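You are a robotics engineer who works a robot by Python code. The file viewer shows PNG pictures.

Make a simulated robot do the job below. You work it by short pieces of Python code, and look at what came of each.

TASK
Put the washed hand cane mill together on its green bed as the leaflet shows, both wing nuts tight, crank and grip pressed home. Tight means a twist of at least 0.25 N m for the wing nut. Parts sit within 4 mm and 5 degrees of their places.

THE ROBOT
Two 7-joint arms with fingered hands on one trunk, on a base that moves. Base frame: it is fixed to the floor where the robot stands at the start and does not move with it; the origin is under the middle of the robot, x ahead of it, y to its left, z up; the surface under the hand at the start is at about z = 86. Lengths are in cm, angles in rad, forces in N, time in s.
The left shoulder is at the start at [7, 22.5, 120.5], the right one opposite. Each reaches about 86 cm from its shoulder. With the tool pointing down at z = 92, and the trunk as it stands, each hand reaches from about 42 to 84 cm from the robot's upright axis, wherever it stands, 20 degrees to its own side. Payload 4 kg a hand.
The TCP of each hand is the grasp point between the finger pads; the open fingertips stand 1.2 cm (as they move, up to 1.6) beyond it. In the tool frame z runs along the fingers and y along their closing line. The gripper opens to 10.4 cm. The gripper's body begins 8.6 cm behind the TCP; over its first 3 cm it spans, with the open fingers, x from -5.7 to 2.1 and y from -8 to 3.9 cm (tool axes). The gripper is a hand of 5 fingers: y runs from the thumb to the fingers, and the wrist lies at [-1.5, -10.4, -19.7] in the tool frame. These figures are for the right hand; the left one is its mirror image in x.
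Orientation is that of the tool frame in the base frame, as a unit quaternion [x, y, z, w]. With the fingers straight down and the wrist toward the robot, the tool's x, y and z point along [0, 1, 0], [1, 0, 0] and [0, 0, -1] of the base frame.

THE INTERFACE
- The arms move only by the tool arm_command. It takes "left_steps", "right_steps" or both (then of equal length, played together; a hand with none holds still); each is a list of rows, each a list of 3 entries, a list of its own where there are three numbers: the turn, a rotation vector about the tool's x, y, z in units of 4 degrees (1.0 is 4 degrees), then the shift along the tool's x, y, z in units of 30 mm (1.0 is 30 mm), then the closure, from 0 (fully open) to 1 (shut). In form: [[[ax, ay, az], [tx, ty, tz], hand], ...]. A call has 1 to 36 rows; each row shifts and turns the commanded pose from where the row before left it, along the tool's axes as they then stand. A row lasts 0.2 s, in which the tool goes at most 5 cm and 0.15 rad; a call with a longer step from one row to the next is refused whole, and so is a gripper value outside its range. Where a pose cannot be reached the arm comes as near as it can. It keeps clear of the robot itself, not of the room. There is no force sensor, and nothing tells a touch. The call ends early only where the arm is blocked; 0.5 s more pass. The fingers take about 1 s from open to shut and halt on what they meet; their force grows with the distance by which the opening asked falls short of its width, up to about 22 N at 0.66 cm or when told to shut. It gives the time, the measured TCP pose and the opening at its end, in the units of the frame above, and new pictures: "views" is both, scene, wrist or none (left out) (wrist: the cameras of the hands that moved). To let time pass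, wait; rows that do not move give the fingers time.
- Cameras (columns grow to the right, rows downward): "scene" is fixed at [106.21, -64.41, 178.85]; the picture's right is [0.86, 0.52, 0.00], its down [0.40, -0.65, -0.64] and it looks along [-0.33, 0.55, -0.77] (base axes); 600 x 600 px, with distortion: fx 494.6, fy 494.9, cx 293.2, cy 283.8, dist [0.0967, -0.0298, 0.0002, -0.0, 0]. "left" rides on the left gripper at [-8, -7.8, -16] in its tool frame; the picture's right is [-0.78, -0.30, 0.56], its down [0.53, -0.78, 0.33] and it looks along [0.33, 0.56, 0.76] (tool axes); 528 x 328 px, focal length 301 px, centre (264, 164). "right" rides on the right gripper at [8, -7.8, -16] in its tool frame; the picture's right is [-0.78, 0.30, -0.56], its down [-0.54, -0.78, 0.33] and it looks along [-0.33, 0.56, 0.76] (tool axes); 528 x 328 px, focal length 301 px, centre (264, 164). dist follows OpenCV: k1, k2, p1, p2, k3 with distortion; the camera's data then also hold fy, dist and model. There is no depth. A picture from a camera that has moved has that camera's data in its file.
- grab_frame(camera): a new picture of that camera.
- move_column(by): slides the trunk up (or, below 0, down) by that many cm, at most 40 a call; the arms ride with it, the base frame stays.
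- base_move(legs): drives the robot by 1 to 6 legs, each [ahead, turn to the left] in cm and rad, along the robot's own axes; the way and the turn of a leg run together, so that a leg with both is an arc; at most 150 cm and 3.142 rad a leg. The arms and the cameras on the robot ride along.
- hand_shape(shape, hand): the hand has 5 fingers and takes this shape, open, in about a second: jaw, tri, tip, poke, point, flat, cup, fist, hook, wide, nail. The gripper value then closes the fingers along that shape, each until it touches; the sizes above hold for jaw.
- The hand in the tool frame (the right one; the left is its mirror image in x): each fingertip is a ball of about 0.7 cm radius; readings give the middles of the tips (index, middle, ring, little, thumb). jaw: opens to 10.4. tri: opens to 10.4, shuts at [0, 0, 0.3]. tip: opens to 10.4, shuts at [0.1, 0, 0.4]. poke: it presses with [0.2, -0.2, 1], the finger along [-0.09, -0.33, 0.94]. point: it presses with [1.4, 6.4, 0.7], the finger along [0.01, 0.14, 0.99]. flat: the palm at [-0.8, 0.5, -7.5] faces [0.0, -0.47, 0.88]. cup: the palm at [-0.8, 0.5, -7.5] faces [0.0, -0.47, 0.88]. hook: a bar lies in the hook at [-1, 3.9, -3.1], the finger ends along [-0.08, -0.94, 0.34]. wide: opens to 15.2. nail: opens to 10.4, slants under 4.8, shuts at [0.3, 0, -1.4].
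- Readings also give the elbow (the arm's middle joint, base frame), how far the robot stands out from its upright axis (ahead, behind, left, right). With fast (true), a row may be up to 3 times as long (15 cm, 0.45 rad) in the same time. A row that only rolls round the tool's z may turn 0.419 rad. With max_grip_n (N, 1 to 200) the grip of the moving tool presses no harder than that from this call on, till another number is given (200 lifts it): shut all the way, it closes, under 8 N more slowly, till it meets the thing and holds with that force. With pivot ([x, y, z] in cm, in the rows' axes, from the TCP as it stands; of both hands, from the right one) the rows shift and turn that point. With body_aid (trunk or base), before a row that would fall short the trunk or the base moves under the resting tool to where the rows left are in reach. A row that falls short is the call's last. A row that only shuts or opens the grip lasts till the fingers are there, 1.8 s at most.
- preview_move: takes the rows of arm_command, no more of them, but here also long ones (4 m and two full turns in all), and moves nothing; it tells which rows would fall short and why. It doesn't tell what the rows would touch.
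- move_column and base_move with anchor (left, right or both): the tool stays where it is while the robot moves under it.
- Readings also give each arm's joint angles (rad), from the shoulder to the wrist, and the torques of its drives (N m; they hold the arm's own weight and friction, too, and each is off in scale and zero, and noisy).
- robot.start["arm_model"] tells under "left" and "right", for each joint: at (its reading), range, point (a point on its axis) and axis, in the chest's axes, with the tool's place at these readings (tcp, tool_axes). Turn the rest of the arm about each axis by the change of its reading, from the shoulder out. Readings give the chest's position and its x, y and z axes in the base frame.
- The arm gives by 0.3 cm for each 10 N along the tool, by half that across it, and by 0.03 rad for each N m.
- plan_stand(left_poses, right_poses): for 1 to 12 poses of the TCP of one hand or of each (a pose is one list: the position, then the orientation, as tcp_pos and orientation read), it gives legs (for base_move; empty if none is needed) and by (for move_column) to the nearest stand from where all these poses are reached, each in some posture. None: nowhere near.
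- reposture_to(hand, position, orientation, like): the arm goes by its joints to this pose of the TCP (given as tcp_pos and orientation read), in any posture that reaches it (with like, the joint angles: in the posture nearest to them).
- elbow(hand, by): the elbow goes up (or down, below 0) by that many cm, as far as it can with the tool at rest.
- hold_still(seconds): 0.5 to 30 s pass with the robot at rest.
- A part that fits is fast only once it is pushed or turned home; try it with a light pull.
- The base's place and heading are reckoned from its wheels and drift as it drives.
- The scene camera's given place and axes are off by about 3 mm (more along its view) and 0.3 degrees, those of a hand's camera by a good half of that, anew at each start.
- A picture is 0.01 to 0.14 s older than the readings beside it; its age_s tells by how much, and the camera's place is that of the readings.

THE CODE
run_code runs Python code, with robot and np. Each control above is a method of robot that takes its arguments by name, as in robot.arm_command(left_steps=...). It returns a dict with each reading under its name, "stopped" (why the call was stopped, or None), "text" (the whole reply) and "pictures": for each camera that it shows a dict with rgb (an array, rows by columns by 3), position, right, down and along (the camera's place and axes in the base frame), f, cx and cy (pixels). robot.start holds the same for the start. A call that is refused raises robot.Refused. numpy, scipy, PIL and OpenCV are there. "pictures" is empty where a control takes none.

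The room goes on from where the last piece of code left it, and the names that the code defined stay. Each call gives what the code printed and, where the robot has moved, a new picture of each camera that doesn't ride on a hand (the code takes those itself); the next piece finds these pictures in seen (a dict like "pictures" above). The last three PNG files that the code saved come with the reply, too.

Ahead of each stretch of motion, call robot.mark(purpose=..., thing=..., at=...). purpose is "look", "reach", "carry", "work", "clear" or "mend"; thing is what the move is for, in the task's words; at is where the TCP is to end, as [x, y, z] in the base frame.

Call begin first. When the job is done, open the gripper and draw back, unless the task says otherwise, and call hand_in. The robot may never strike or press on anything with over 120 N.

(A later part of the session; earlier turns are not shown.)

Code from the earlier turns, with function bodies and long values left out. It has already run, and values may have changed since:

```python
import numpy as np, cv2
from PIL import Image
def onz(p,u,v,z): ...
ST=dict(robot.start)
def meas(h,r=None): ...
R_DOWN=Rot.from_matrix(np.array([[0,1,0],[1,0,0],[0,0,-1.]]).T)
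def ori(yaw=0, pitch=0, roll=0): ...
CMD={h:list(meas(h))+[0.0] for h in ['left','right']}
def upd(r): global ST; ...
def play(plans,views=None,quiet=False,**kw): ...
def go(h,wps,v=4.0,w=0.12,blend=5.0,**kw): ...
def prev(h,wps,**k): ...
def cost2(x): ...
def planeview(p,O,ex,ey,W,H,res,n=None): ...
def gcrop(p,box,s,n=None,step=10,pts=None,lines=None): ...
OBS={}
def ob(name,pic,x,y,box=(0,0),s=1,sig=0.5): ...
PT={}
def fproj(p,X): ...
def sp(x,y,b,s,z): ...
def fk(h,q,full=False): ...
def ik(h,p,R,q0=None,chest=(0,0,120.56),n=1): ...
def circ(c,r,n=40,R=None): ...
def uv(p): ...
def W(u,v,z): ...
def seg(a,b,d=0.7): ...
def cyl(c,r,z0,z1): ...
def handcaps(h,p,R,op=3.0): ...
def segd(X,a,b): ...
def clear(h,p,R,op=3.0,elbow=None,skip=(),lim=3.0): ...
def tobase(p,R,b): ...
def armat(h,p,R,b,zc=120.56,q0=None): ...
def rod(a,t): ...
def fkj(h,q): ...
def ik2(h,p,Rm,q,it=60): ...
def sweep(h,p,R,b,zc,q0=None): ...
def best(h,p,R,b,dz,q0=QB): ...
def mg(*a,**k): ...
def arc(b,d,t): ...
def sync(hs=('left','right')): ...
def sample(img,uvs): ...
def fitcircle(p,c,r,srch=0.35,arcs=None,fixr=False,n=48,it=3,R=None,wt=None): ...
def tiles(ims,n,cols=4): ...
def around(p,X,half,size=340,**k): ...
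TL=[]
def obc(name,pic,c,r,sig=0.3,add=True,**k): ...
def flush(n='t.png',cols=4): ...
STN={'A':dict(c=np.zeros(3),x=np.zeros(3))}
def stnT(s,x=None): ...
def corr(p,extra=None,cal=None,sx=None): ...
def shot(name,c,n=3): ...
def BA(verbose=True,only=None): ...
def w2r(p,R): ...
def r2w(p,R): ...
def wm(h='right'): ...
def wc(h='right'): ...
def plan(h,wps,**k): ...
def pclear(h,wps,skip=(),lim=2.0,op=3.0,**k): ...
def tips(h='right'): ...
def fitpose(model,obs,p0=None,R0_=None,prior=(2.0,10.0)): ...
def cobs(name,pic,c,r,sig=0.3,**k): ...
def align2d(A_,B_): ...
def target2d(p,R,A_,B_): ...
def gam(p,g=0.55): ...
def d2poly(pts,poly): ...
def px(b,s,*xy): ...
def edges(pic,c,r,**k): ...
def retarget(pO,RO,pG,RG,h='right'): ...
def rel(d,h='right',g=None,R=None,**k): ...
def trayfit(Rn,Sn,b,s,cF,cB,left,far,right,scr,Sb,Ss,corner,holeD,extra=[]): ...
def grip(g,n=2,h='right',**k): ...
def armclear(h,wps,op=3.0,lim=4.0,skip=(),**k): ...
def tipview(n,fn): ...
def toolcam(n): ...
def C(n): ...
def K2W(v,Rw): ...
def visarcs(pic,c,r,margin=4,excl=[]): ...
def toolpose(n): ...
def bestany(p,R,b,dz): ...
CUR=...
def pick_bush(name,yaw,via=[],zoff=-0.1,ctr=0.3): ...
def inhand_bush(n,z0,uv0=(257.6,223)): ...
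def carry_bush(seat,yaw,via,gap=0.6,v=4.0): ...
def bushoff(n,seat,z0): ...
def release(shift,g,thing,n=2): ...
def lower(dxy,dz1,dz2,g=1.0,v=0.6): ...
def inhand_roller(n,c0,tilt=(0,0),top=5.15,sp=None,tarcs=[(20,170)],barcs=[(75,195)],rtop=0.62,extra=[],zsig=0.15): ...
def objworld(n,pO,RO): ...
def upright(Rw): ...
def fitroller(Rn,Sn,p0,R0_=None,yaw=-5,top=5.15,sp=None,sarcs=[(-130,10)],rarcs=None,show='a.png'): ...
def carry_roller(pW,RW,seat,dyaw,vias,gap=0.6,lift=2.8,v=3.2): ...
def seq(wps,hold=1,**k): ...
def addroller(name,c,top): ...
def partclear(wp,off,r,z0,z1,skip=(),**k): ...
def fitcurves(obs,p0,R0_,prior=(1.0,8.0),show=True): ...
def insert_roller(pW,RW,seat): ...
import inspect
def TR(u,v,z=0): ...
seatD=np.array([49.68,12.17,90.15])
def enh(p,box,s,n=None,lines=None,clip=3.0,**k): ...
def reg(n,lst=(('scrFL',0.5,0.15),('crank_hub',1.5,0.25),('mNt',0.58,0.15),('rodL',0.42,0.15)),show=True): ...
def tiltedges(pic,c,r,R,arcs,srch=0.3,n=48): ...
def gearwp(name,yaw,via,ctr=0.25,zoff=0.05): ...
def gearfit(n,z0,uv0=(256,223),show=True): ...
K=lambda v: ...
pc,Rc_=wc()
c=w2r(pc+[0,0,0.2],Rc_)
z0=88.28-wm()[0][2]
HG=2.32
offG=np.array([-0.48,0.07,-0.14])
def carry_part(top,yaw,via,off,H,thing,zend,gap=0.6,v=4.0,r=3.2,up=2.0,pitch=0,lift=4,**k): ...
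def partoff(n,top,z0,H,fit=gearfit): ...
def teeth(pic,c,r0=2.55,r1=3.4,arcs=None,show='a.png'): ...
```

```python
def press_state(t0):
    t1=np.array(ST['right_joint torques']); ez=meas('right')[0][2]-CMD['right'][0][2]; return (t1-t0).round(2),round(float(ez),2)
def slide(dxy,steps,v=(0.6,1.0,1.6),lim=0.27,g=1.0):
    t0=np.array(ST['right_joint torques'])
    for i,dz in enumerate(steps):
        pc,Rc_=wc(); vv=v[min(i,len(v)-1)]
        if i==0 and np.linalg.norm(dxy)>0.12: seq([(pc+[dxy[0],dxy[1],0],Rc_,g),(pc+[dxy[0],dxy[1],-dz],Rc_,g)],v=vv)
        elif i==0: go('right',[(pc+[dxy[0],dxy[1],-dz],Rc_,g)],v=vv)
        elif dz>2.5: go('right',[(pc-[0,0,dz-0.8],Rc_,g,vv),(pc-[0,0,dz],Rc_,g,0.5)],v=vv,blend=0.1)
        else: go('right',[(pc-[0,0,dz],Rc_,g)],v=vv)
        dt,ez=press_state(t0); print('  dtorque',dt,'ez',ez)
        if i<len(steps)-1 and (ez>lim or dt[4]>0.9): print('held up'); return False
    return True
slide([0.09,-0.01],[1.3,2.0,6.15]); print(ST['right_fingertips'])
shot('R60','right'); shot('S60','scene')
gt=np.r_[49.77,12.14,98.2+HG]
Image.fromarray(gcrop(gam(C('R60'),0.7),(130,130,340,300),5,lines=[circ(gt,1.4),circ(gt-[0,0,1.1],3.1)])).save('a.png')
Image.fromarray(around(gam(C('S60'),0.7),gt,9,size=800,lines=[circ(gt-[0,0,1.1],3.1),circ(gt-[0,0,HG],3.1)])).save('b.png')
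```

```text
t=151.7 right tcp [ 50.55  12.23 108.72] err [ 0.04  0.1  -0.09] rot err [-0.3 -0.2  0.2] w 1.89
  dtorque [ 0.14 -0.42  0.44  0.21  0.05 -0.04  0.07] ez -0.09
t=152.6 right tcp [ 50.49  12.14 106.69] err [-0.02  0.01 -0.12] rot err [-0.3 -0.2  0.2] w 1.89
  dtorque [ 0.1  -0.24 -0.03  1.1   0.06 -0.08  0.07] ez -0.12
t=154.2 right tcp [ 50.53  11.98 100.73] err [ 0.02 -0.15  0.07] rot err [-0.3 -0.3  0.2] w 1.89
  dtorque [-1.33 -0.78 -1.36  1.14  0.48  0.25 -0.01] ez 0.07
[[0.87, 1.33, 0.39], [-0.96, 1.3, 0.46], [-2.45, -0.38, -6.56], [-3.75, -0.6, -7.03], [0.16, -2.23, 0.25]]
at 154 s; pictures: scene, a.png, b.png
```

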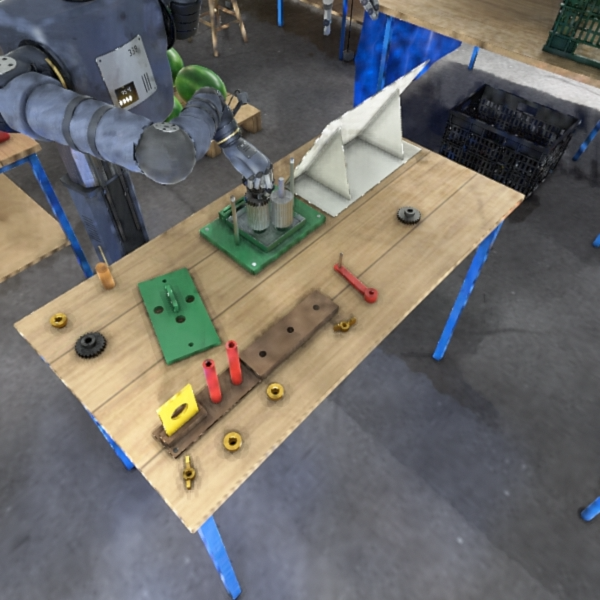

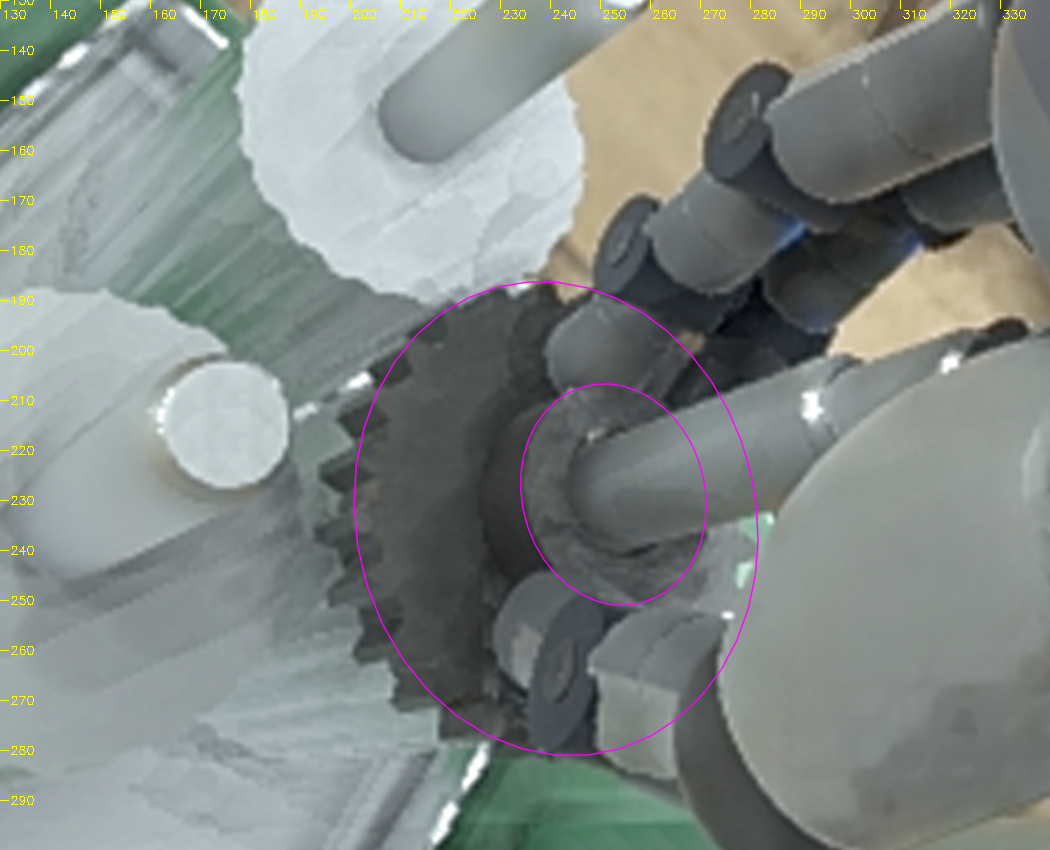

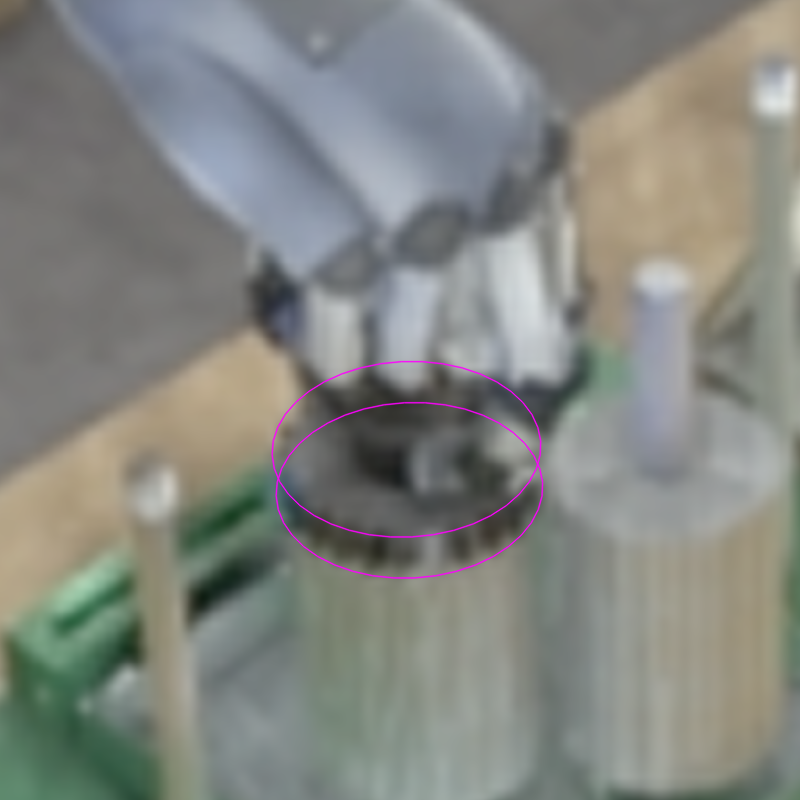

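```python
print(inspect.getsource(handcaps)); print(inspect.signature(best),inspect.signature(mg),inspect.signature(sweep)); print(STN,CUR)
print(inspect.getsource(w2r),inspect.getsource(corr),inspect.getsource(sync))
pc,Rc_=wc()
wp=[(pc+[-0.35,0,1.0],Rc_,0.62,1.0),(pc+[-0.35,0,8.6],Rc_,0.62,3.0),(np.array([60,11,109]),ori(12),0.55),(np.array([71,14,103]),ori(25),0.52)]
armclear('right',wp,op=4,blend=2); prev('right',wp,blend=2)
```

```text
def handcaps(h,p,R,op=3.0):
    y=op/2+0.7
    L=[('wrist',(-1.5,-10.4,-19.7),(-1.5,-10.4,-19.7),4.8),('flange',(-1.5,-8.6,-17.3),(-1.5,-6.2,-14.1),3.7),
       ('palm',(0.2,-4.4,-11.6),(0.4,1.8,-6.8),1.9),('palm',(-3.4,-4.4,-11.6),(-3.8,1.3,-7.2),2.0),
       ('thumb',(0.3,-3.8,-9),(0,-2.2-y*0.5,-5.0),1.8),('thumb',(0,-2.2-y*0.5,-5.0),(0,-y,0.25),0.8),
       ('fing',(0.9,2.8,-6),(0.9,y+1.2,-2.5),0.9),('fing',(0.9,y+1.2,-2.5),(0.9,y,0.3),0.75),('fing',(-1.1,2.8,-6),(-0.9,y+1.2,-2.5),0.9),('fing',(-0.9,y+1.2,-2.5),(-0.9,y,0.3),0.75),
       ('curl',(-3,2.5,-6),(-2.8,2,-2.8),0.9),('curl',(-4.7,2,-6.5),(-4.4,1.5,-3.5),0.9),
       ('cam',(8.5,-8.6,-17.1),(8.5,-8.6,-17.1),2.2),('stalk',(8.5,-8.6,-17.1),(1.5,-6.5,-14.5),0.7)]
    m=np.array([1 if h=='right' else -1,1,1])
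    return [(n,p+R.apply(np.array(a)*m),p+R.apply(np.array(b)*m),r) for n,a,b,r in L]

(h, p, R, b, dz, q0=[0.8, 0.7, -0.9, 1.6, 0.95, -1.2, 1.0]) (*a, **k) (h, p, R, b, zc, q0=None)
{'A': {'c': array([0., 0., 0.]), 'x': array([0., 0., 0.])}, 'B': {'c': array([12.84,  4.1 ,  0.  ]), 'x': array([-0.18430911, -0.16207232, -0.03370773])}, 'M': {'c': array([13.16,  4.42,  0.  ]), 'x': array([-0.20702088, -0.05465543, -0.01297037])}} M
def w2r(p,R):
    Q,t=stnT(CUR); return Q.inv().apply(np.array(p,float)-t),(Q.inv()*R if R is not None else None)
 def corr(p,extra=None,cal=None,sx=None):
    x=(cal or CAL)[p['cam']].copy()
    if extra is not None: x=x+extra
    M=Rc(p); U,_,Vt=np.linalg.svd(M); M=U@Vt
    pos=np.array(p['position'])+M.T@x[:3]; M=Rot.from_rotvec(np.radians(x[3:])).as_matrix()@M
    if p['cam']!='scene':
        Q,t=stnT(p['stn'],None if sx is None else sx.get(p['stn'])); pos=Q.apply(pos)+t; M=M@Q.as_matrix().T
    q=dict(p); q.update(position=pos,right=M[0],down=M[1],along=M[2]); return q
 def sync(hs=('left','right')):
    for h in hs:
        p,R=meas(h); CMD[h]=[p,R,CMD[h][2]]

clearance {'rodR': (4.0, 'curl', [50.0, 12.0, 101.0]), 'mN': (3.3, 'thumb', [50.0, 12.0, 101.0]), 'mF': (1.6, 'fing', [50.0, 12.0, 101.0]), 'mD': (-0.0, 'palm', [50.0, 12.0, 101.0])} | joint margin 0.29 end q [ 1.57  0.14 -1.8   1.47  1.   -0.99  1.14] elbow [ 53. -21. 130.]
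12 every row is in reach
at 154 s; pictures: scene
```

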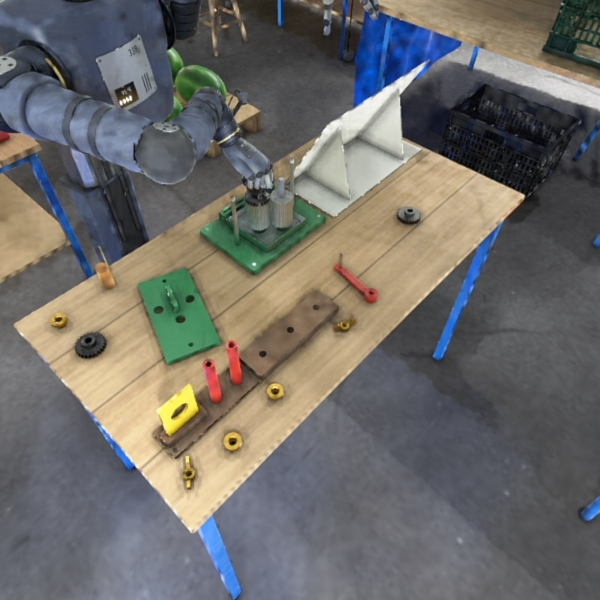

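```python
release([-0.25,0,0.2],0.62,'gear'); print(ST['right_fingertips'])
pc,Rc_=wc()
wp=[(pc+[-0.1,0,9.0],Rc_,0.62,3.0),(np.array([59,11.5,109.8]),ori(10),0.55),(np.array([71,14,103]),ori(25),0.52)]
robot.mark(purpose='reach',thing='gear',at=[80.7,39.0,88.4])
go('right',wp,blend=1.5)
shot('R61','right'); shot('S61','scene')
gt=np.r_[49.77,12.14,98.2+HG]
Image.fromarray(around(gam(C('S61'),0.7),gt,9,size=800,lines=[circ(gt-[0,0,1.1],3.1),circ(gt-[0,0,HG],3.1)])).save('b.png')
Image.fromarray(gcrop(gam(C('R61'),0.7),(0,0,528,328),2.4,step=20)).save('a.png')
print(ST['robot x, y, heading'],ST['right_joint angles'])
```

```text
t=155.0 right tcp [ 50.28  12.11 100.65] err [ 0.02 -0.02 -0.21] rot err [-0.4 -0.1  0.3] w 2.78
[[0.92, 1.85, 0.41], [-0.88, 1.77, 0.34], [-2.49, -0.5, -6.6], [-3.75, -0.6, -7.03], [0.15, -2.65, 0.34]]
t=157.9 right tcp [ 71.32  13.98 102.85] err [ 0.12 -0.09 -0.15] rot err [-0.3  0.   0.1] w 4.89
[13.18, 4.42, -0.002] [1.56, 0.133, -1.784, 1.459, 0.998, -1.004, 1.117]
at 158 s; pictures: scene, b.png, a.png
```

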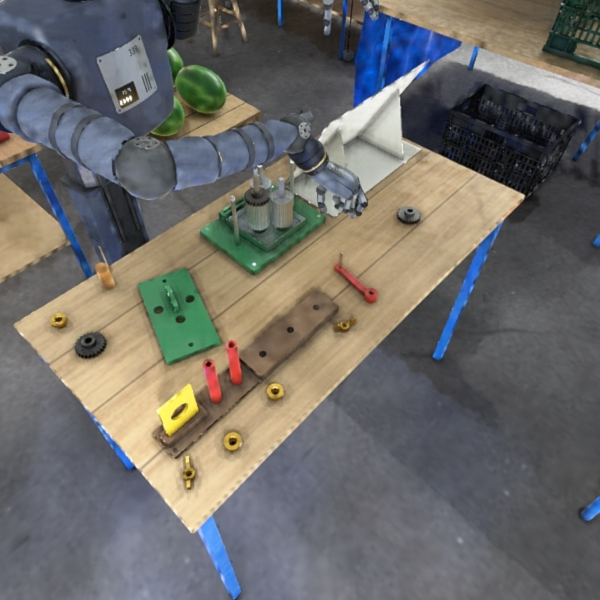

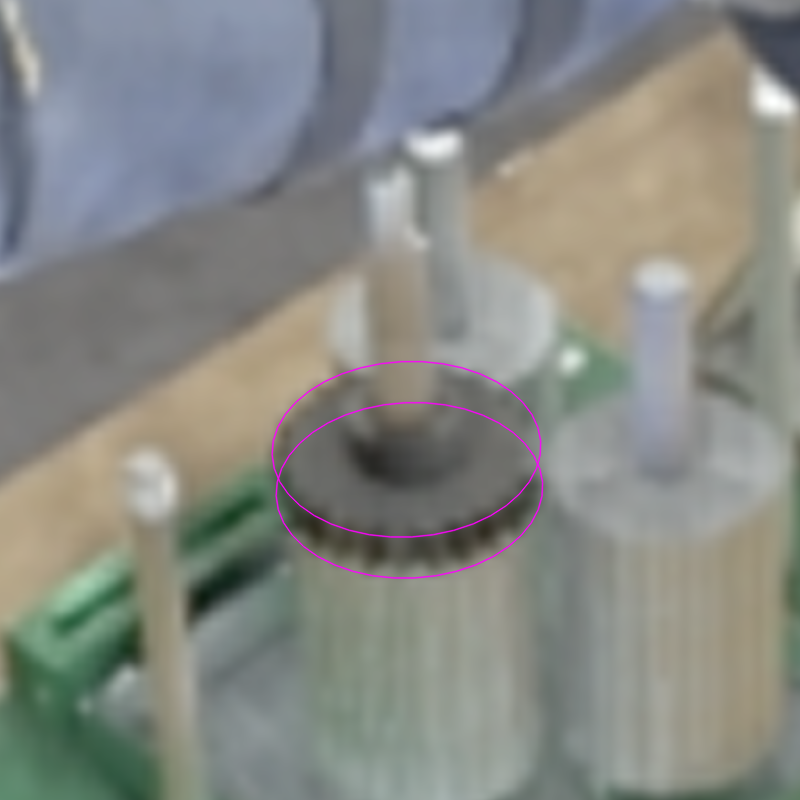

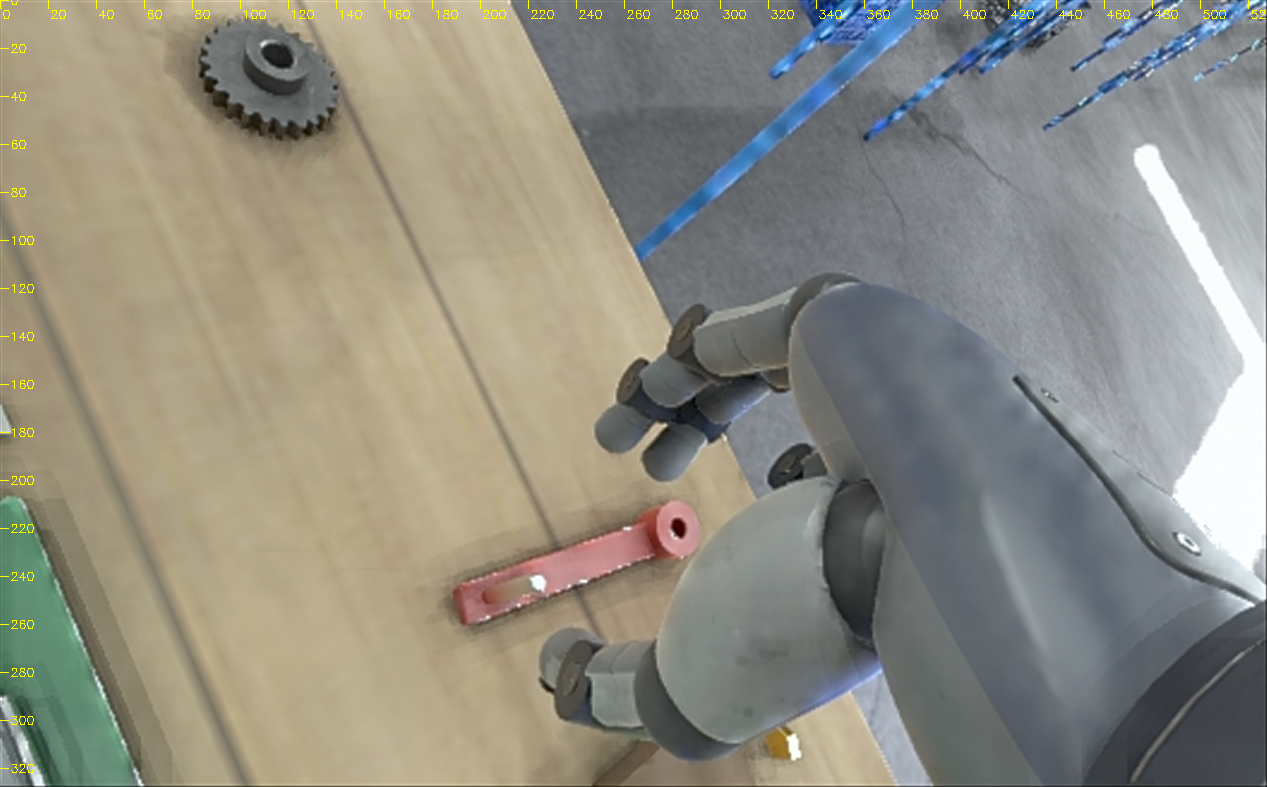

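```python
obc('gear3','R61',PT['gear3'],1.4,srch=0.3); obc('crank_hub','R61',PT['crank_hub'],1.5,srch=0.25); 
before=wm()
r=robot.base_move(legs=[[0,0.667]],anchor='right'); upd(r); print(r['stopped'],ST['robot x, y, heading'],ST['right_joint angles'],ST['right_elbow'],ST['clock'])
x_,y_,_=ST['robot x, y, heading']; STN['B2']=dict(c=np.array([x_,y_,0.]),x=STN['M']['x'].copy()); CUR='B2'; sync()
print(before[0],wm()[0],(wm()[1]*before[1].inv()).as_rotvec(degrees=True))
shot('R62','right'); shot('S62','scene')
obc('gear3','R62',PT['gear3'],1.4,srch=0.4); obc('crank_hub','R62',PT['crank_hub'],1.5,srch=0.4); flush()
```

```text
gear3 R61 [80.64 38.92 88.3 ] r 1.40 rms 0.012
crank_hub R61 [84.02  8.02 87.9 ] r 1.51 rms 0.008
None [13.24, 4.63, 0.658] [1.646, 1.121, -1.904, 2.108, 0.803, -1.169, 1.438] [62.94, -22.11, 130.27] 164.0
[ 71.11514178  13.91217831 102.85      ] [ 71.07504218  13.68220549 102.96      ] [ 0.06149956  0.09603802 -0.25495549]
gear3 R62 [80.54 38.98 88.3 ] r 1.40 rms 0.009
crank_hub R62 [84.03  8.07 87.9 ] r 1.51 rms 0.008
at 164 s; pictures: scene, t.png
```

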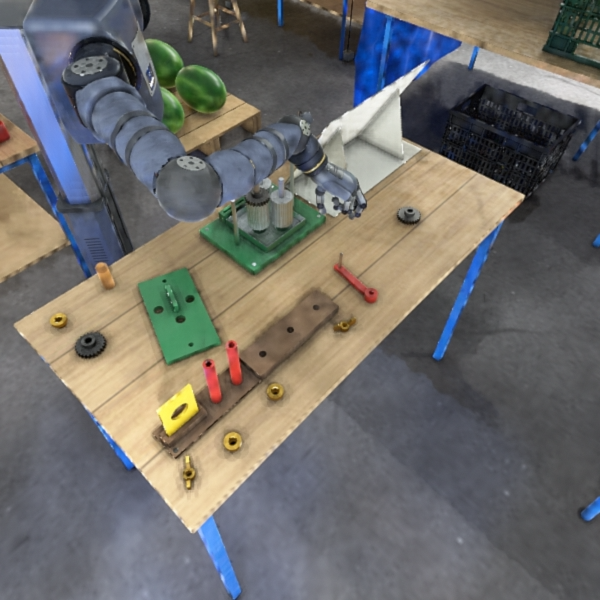

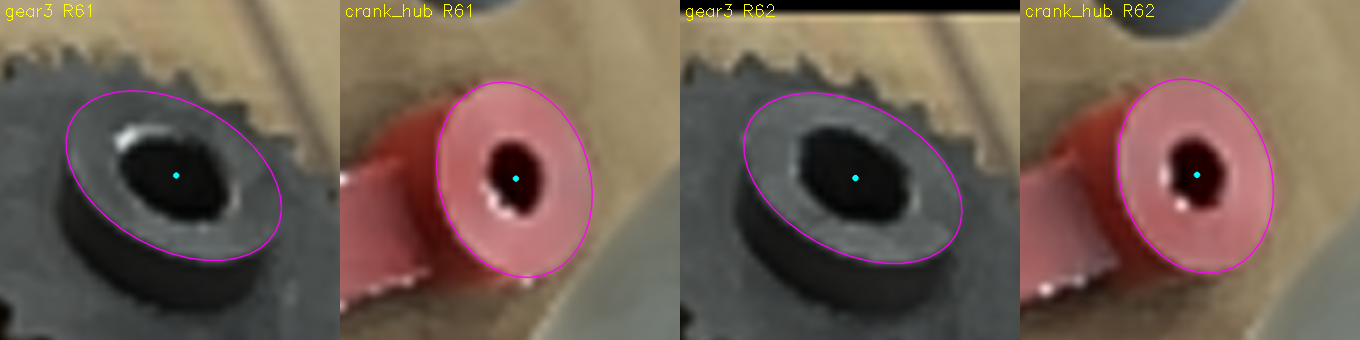

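```python
BA(only=['gear3'])
wp,t=gearwp('gear3',52,[(np.array([78,30,96]),ori(44),0.52)],ctr=0.3,zoff=0.12)
armclear('right',wp,op=5,blend=4)
if prev('right',wp,blend=4):
    robot.mark(purpose='reach',thing='gear',at=[float(x) for x in t])
    go('right',wp,blend=4)
    grip(1.0,1,max_grip_n=10); print(ST['right_fingertips'])
    shot('R63','right'); z0=88.29-wm()[0][2]; print(z0,gearfit('R63',z0)); TL.clear()
    Image.fromarray(gcrop(gam(C('R63'),0.55),(190,170,300,300),8)).save('a.png')
```

```text
big L0 gear3 [-1.8 -0.2]
  big R45 mFt [-0.7 -1.1]
cost 71.1 n 308 {'scene': [0.02, 0.05, 0.87, 0.16, -0.1, 0.13], 'left': [0.01, -0.0, -0.07, 0.15, -0.16, 0.0], 'right': [-0.12, -0.23, -0.14, -0.01, -0.22, -0.2]} {'B': [-0.18, -0.16, -0.04], 'M': [-0.21, -0.06, -0.01], 'B2': [-0.21, 0.08, -0.17]}
  gear3 [80.6  38.89 88.32] 5
clearance {'leaf': (3.4, 'cam', [77.0, 27.0, 97.0])} | joint margin 0.44 end q [ 1.29  0.22 -1.82  0.62  1.46 -0.54  0.31] elbow [ 60.   6. 120.]
12 every row is in reach
t=166.9 right tcp [80.93 39.17 88.27] err [ 0.04 -0.08 -0.17] rot err [ 0.3  0.1 -0.1] w 4.77
t=169.0 right tcp [80.99 39.22 88.31] err [ 0.1  -0.03 -0.13] rot err [ 0.3  0.  -0.1] w 2.38
[[0.89, 1.58, 0.39], [-0.84, 2.12, 0.18], [-2.47, -0.65, -6.11], [-3.6, -0.8, -6.7], [-0.07, -1.77, 0.24]]
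inhand R63_t [-0.05 -0.26 -0.02] r 1.41 rms 0.028
inhand R63_t [ 0.02 -0.2  -0.02] r 0.82 rms 0.012
-0.01999999999999602 (array([-0.04763505, -0.25672728, -0.02      ]), np.float64(1.4121160732282343), array([ 0.02013469, -0.20009256, -0.02      ]), np.float64(0.8218389901196578))
at 169 s; pictures: scene, a.png
```

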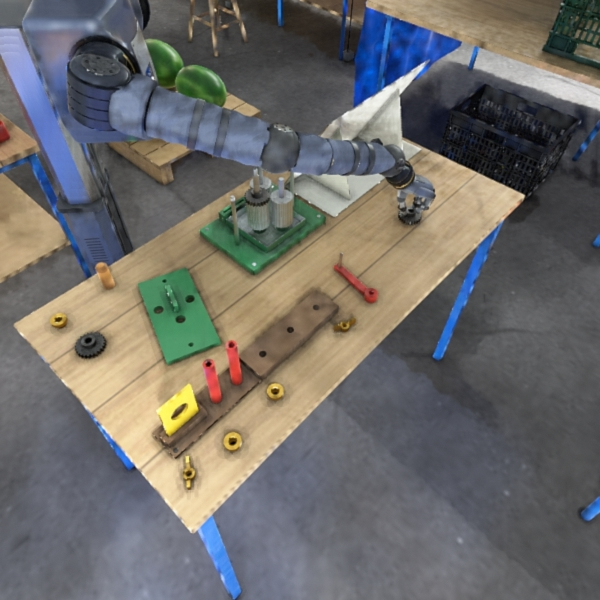

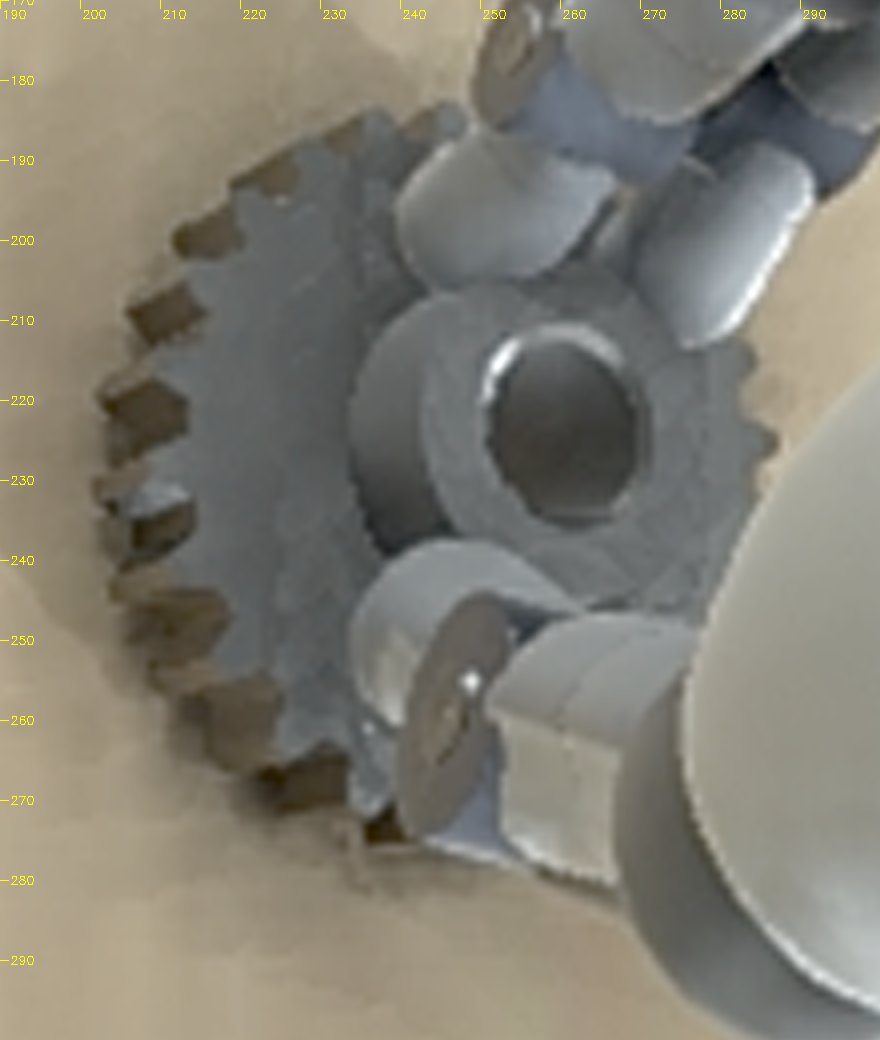

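```python
robot.mark(purpose='carry',thing='gear',at=[54.5,16.0,100.6])
pc,Rc_=wc(); c=w2r(pc+[0,0,0.3],Rc_); play({'right':[(c[0],c[1],1.0)]*2}); tp=np.array(ST['right_fingertips']); print(tp.tolist(),ST['right_grip_width'])
if ST['right_grip_width']<2.25 and ST['right_grip_width']>1.6:
    pc,Rc_=wc()
    wp=[(pc+[0,0,4],Rc_,1.0,2.5),(np.array([78,29,98]),ori(42),1.0),(np.array([69,13,105]),ori(22),1.0)]
    armclear('right',wp,op=3,blend=4)
    if prev('right',wp,blend=4):
        go('right',wp,blend=4); print(ST['right_fingertips'])
shot('R64','right'); print(gearfit('R64',-0.1)); TL.clear()
Image.fromarray(gcrop(gam(C('R64'),0.55),(190,170,300,300),8)).save('a.png')
```

```text
t=169.9 right tcp [80.88 39.26 88.77] err [-0.01  0.01  0.03] rot err [ 0.3  0.  -0.1] w 2.17
[[0.79, 1.01, 0.3], [-0.76, 2.2, 0.3], [-2.55, -0.47, -6.5], [-3.69, -0.65, -7.02], [0.1, -1.29, 0.23]] 2.17
clearance {'leaf': (3.8, 'cam', [77.0, 27.0, 99.0])} | joint margin 0.32 end q [ 1.75  1.12 -1.97  2.2   0.83 -1.24  1.53] elbow [ 63. -22. 132.]
12 every row is in reach
t=172.8 right tcp [ 69.03  13.12 104.96] err [-0.16  0.04 -0.04] rot err [-0.1  0.1  0.1] w 0.00
[[0.9, 0.33, 0.46], [-0.85, 0.45, 0.33], [-2.52, -0.61, -6.37], [-3.52, -0.65, -6.94], [0.03, -0.31, 0.21]]
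inhand R64_t [-0.16  0.03 -0.1 ] r 1.47 rms 0.024
inhand R64_t [-0.24  0.08 -0.1 ] r 0.83 rms 0.034
(array([-0.15529052,  0.02618731, -0.1       ]), np.float64(1.4686766597577734), array([-0.24059179,  0.08476316, -0.1       ]), np.float64(0.8317228504546498))
at 173 s; pictures: scene, a.png
```

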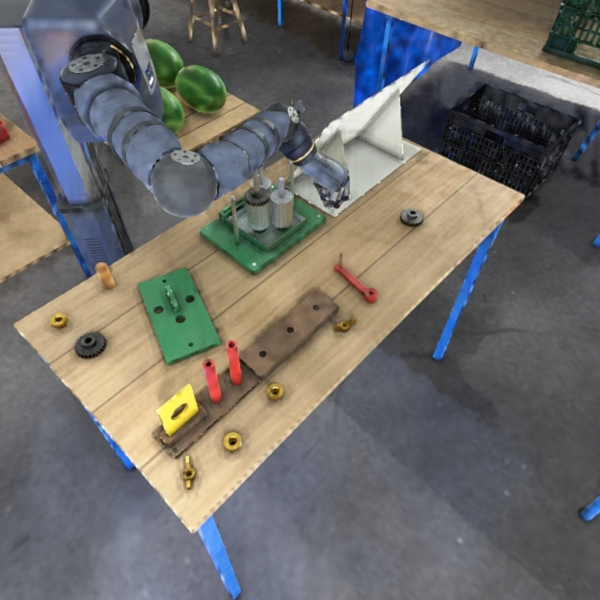

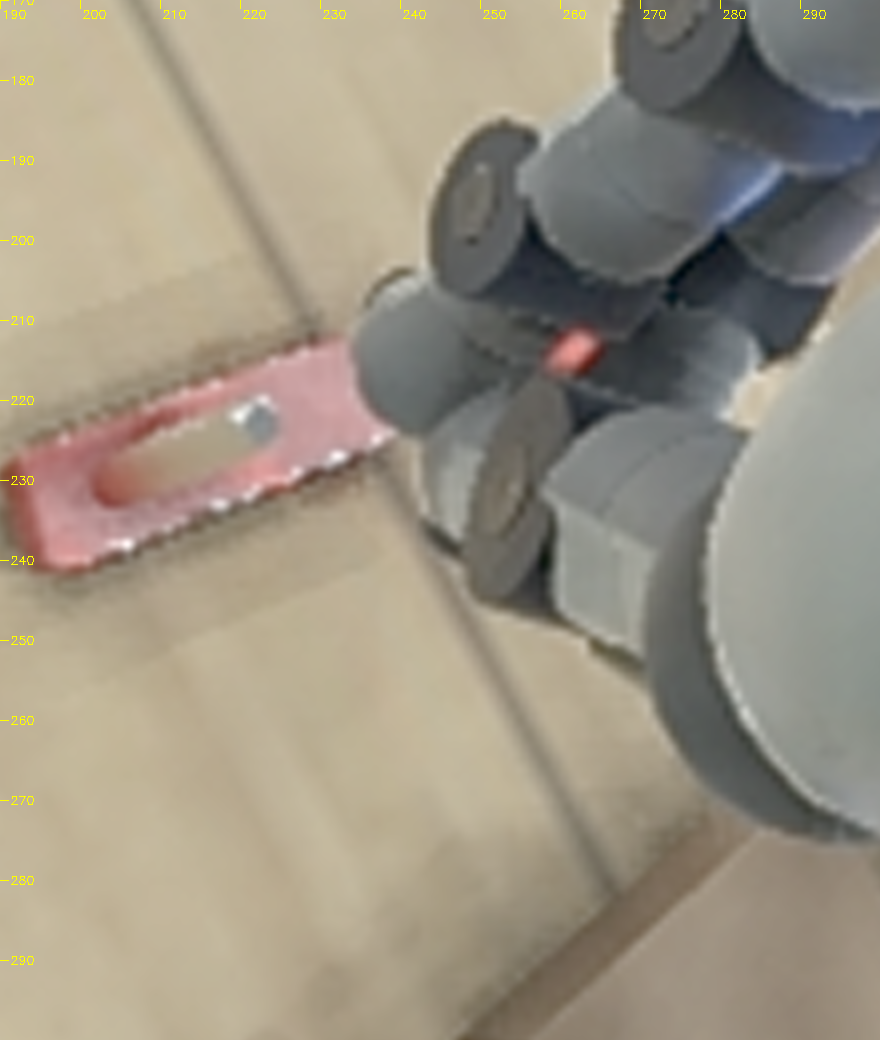

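```python
shot('S64','scene'); g0=PT['gear3'].copy(); TL.clear()
p=C('S64'); c0=onz(p,411.5,213.5,88.3); print(c0)
c1,r1,_,_=fitcircle(p,c0,0.72,srch=0.5); print(c1,r1)
p=C('R64'); print(fproj(p,c1))
OBS['gear3_old']=OBS.pop('gear3'); PT['gear3_old']=g0
c2,r2=obc('gear3b','R64',c1,1.4,srch=0.3,add=False)
TL.append(around(gam(C('S64'),0.55),c1-[0,0,0.8],4.5,lines=[circ(c1,1.4),circ(c1-[0,0,1.1],3.1),circ(c1,0.72)]))
TL.append(around(gam(C('R64'),0.55),c1-[0,0,0.8],4.5,lines=[circ(c2,1.4),circ(c2-[0,0,1.1],3.1),circ(c2,0.72)])); flush()
```

```text
[81.58233598 37.84719302 88.3       ]
[81.68805546 38.01759054 88.3       ] 1.0318295588483062
[[122.0691238   27.50958643]]
gear3b R64 [81.72 38.03 88.3 ] r 1.07 rms 0.035
at 173 s; pictures: t.png
```

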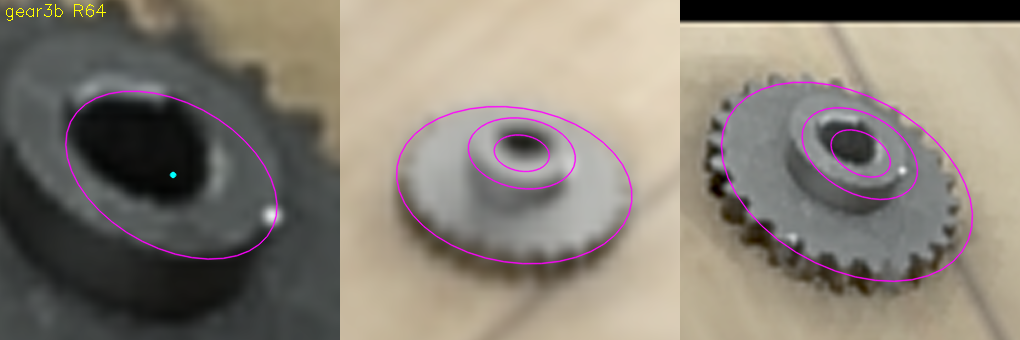

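```python
c1,r1,_,_=fitcircle(C('S64'),[81.5,38.35,88.3],0.72,srch=0.2); print(c1,r1)
c2,r2=obc('gear3b','R64',[81.55,38.4,88.3],1.4,srch=0.2,add=False); flush()
PT['gear3']=(c1+c2)/2; print(PT['gear3'])
pc,Rc_=wc()
wp,t=gearwp('gear3',50,[(np.array([78,29,96]),ori(42),0.56)],ctr=0.05,zoff=0.32)
wp[-2]=(wp[-2][0],wp[-2][1],0.56,4.0); wp[-1]=(wp[-1][0],wp[-1][1],0.62,1.5)
armclear('right',wp,op=5,blend=4)
if np.linalg.norm(c1-c2)<0.3 and prev('right',wp,blend=4):
    robot.mark(purpose='mend',thing='gear',at=[float(x) for x in t])
    go('right',wp,blend=4,max_grip_n=200); print(ST['right_fingertips'])
    shot('R65','right'); z0=88.29-wm()[0][2]; print(z0,gearfit('R65',z0)); TL.clear()
    Image.fromarray(gcrop(gam(C('R65'),0.55),(190,170,300,300),8)).save('a.png')
```

```text
[81.57992337 38.41118391 88.3       ] 0.7151775650907378
gear3b R64 [81.68 38.45 88.3 ] r 1.40 rms 0.010
[81.62761997 38.42893738 88.3       ]
clearance {'leaf': (3.1, 'cam', [76.0, 25.0, 98.0])} | joint margin 0.35 end q [ 1.29  0.22 -1.84  0.61  1.47 -0.53  0.34] elbow [ 61.   6. 121.]
13 every row is in reach
t=175.9 right tcp [81.73 38.69 88.56] err [-0.04  0.1  -0.06] rot err [ 0.   0.  -0.2] w 4.00
[[0.92, 2.62, 0.37], [-0.92, 2.68, 0.45], [-2.54, -0.7, -5.68], [-3.64, -0.74, -6.22], [0.05, -2.72, 0.36]]
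inhand R65_t [ 0.   -0.13 -0.27] r 1.40 rms 0.007
inhand R65_t [-0.03 -0.17 -0.27] r 0.79 rms 0.025
-0.269999999999996 (array([ 0.00456075, -0.133155  , -0.27      ]), np.float64(1.3995315768503922), array([-0.02906853, -0.17162835, -0.27      ]), np.float64(0.7924869981692022))
at 176 s; pictures: scene, t.png, a.png
```

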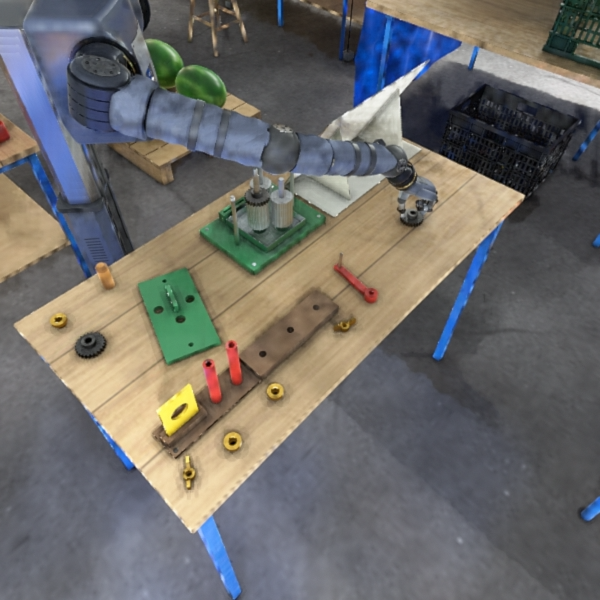

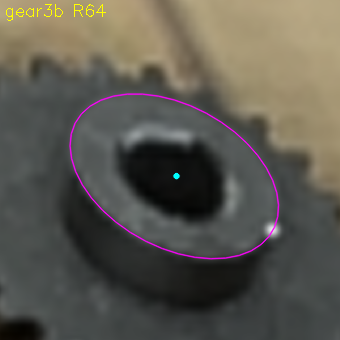

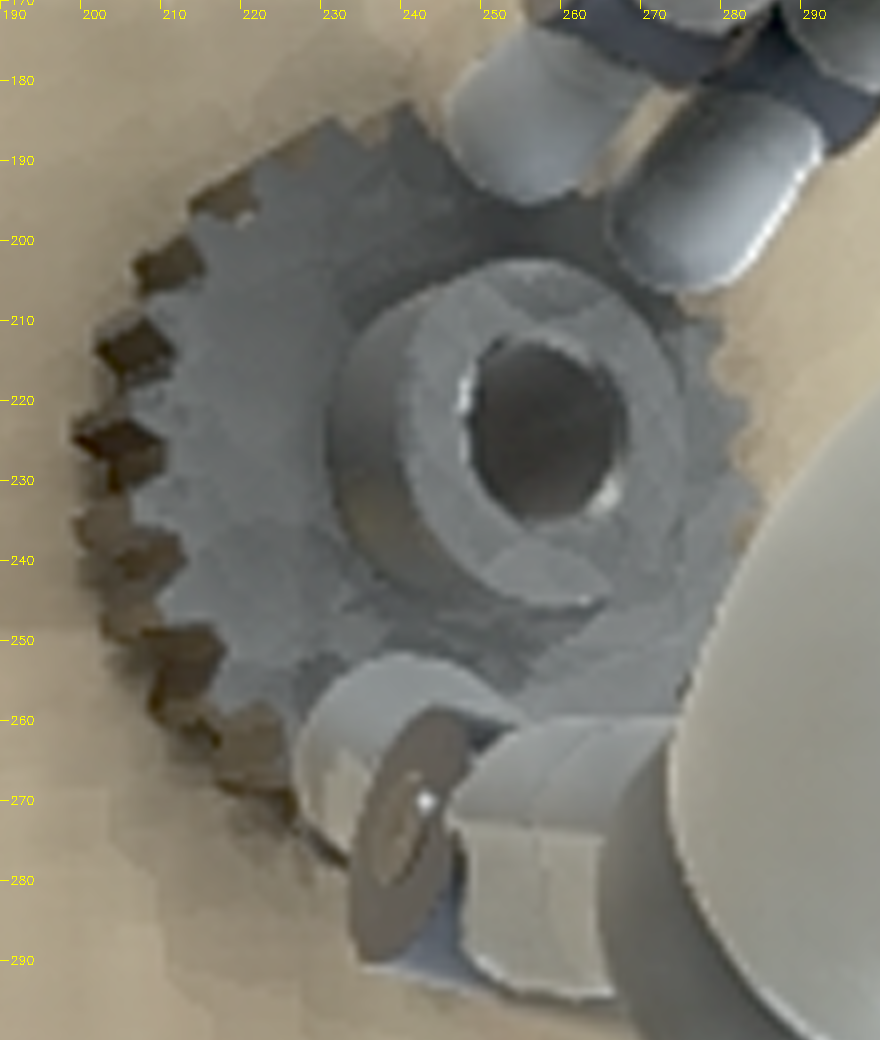

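```python
pc,Rc_=wc(); c=w2r(pc+Rc_.apply([-0.17,0,0]),Rc_)
play({'right':[(c[0],c[1],g) for g in (0.68,0.75,0.835,0.835)]}); print(ST['right_fingertips'])
shot('R66','right'); z0=88.29-wm()[0][2]; print(z0,gearfit('R66',z0)); TL.clear()
Image.fromarray(gcrop(gam(C('R66'),0.55),(190,170,300,300),8)).save('a.png')
```

```text
t=177.6 right tcp [81.91 38.52 88.54] err [ 0.01  0.04 -0.08] rot err [ 0.   0.  -0.2] w 2.25
[[0.88, 1.89, 0.48], [-0.99, 1.73, 0.31], [-2.53, -0.71, -6.38], [-3.64, -0.68, -6.91], [-0.07, -1.75, 0.24]]
inhand R66_t [ 0.08  0.18 -0.25] r 1.40 rms 0.017
inhand R66_t [ 0.03  0.22 -0.25] r 0.74 rms 0.011
-0.25 (array([ 0.08027708,  0.18047218, -0.25      ]), np.float64(1.3993663779651744), array([ 0.03272029,  0.22466637, -0.25      ]), np.float64(0.737498551530345))
at 178 s; pictures: scene, a.png
```

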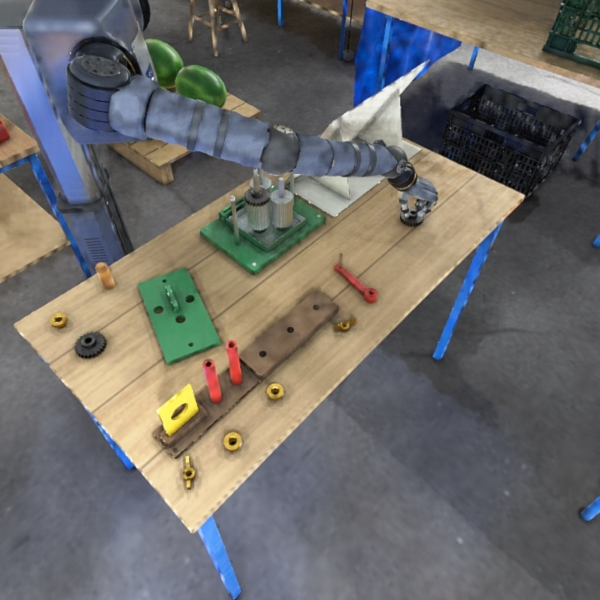

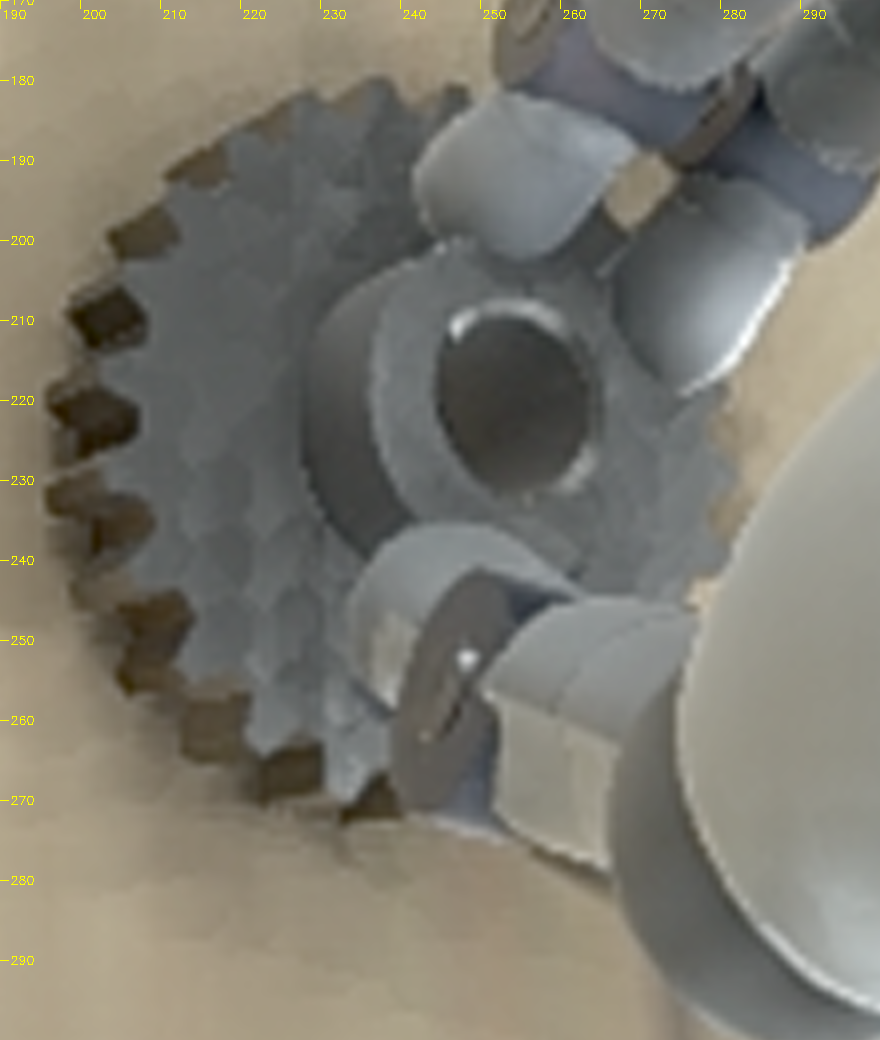

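```python
GG=0.835
robot.mark(purpose='carry',thing='gear',at=[54.5,16.0,100.6])
rel([0,0,2.5],g=GG,v=1.0); print(ST['right_fingertips'])
shot('R67','right'); print(gearfit('R67',-0.25)); TL.clear()
Image.fromarray(gcrop(gam(C('R67'),0.55),(190,170,300,300),8)).save('a.png')
```

```text
t=178.7 right tcp [81.92 38.64 90.88] err [ 0.02  0.16 -0.24] rot err [ 0.   0.1 -0.2] w 2.22
[[0.88, 1.89, 0.48], [-0.99, 1.73, 0.31], [-2.51, -0.45, -6.59], [-3.66, -0.52, -7.07], [-0.05, -1.57, 0.19]]
inhand R67_t [ 0.1   0.26 -0.25] r 1.39 rms 0.014
inhand R67_t [ 0.05  0.31 -0.25] r 0.73 rms 0.009
(array([ 0.10112822,  0.25950673, -0.25      ]), np.float64(1.385332783684338), array([ 0.04805804,  0.30569076, -0.25      ]), np.float64(0.7271541566481904))
at 179 s; pictures: scene, a.png
```

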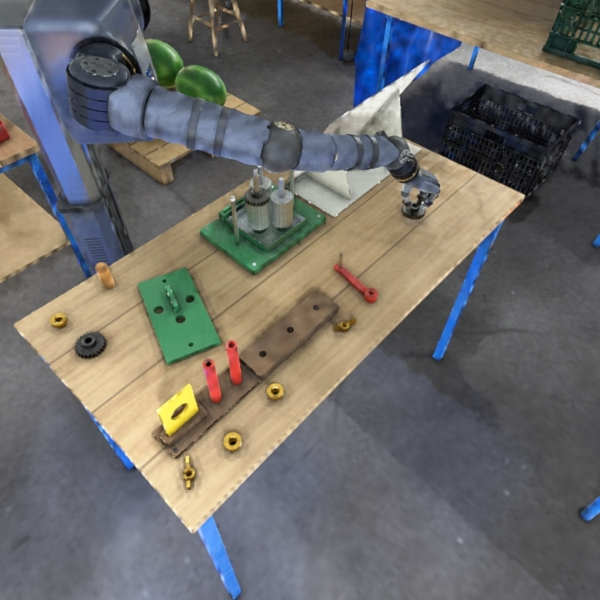

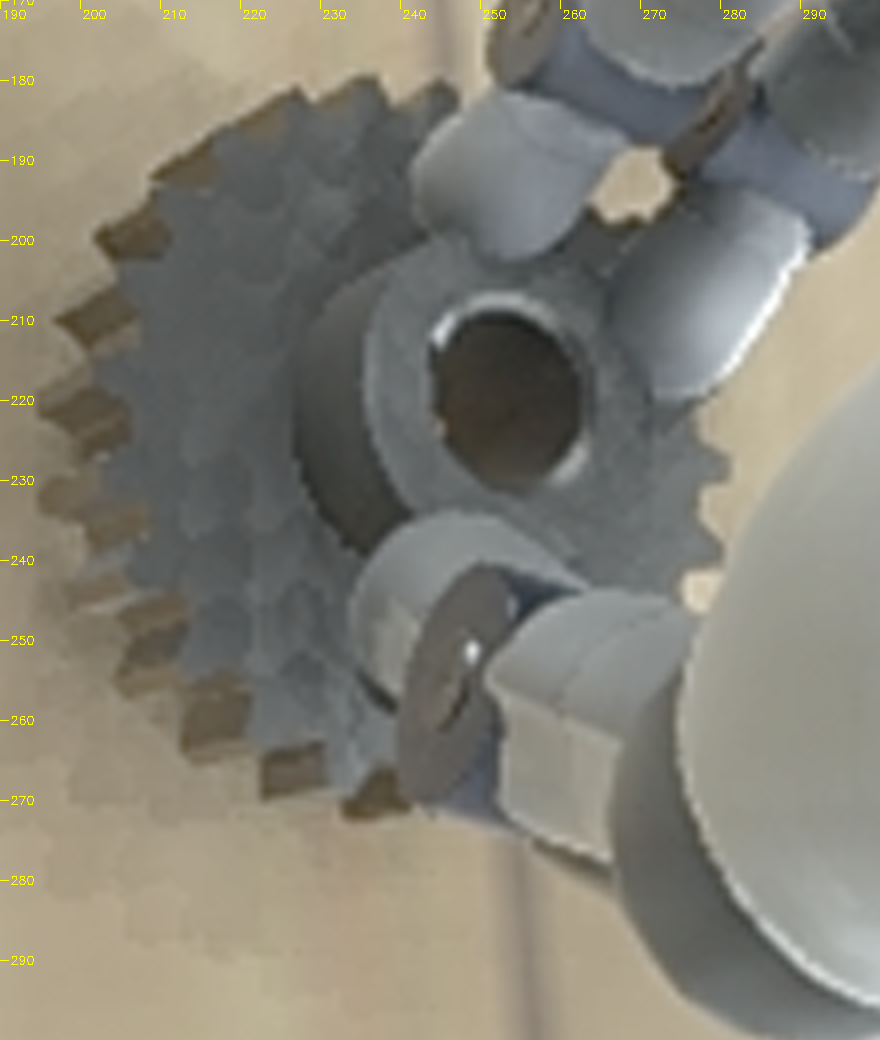

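```python
pc,Rc_=wc()
wp=[(np.array([78.5,23,91.6]),ori(36),GG)]
armclear('right',wp,op=3,blend=4)
if prev('right',wp): go('right',wp,v=3.0); print(ST['right_fingertips'])
shot('R68','right'); print(gearfit('R68',-0.25)); TL.clear()
Image.fromarray(gcrop(gam(C('R68'),0.55),(190,170,300,300),8)).save('a.png')
```

```text
clearance {} | joint margin 0.63 end q [ 1.43  0.78 -1.93  1.52  0.79 -0.75  1.24] elbow [ 65. -11. 126.]
7 every row is in reach
t=180.7 right tcp [78.68 23.27 91.61] err [0.02 0.16 0.01] rot err [ 0.2 -0.1 -0.3] w 2.22
[[1.05, 1.96, 0.36], [-0.99, 1.73, 0.31], [-2.51, -0.45, -6.59], [-3.66, -0.52, -7.07], [-0.05, -1.57, 0.19]]
inhand R68_t [ 0.04  0.28 -0.25] r 1.38 rms 0.017
inhand R68_t [ 0.06  0.23 -0.25] r 0.80 rms 0.016
(array([ 0.03592873,  0.28201807, -0.25      ]), np.float64(1.381688621541886), array([ 0.05658601,  0.23438306, -0.25      ]), np.float64(0.7998393835724792))
at 181 s; pictures: scene, a.png
```

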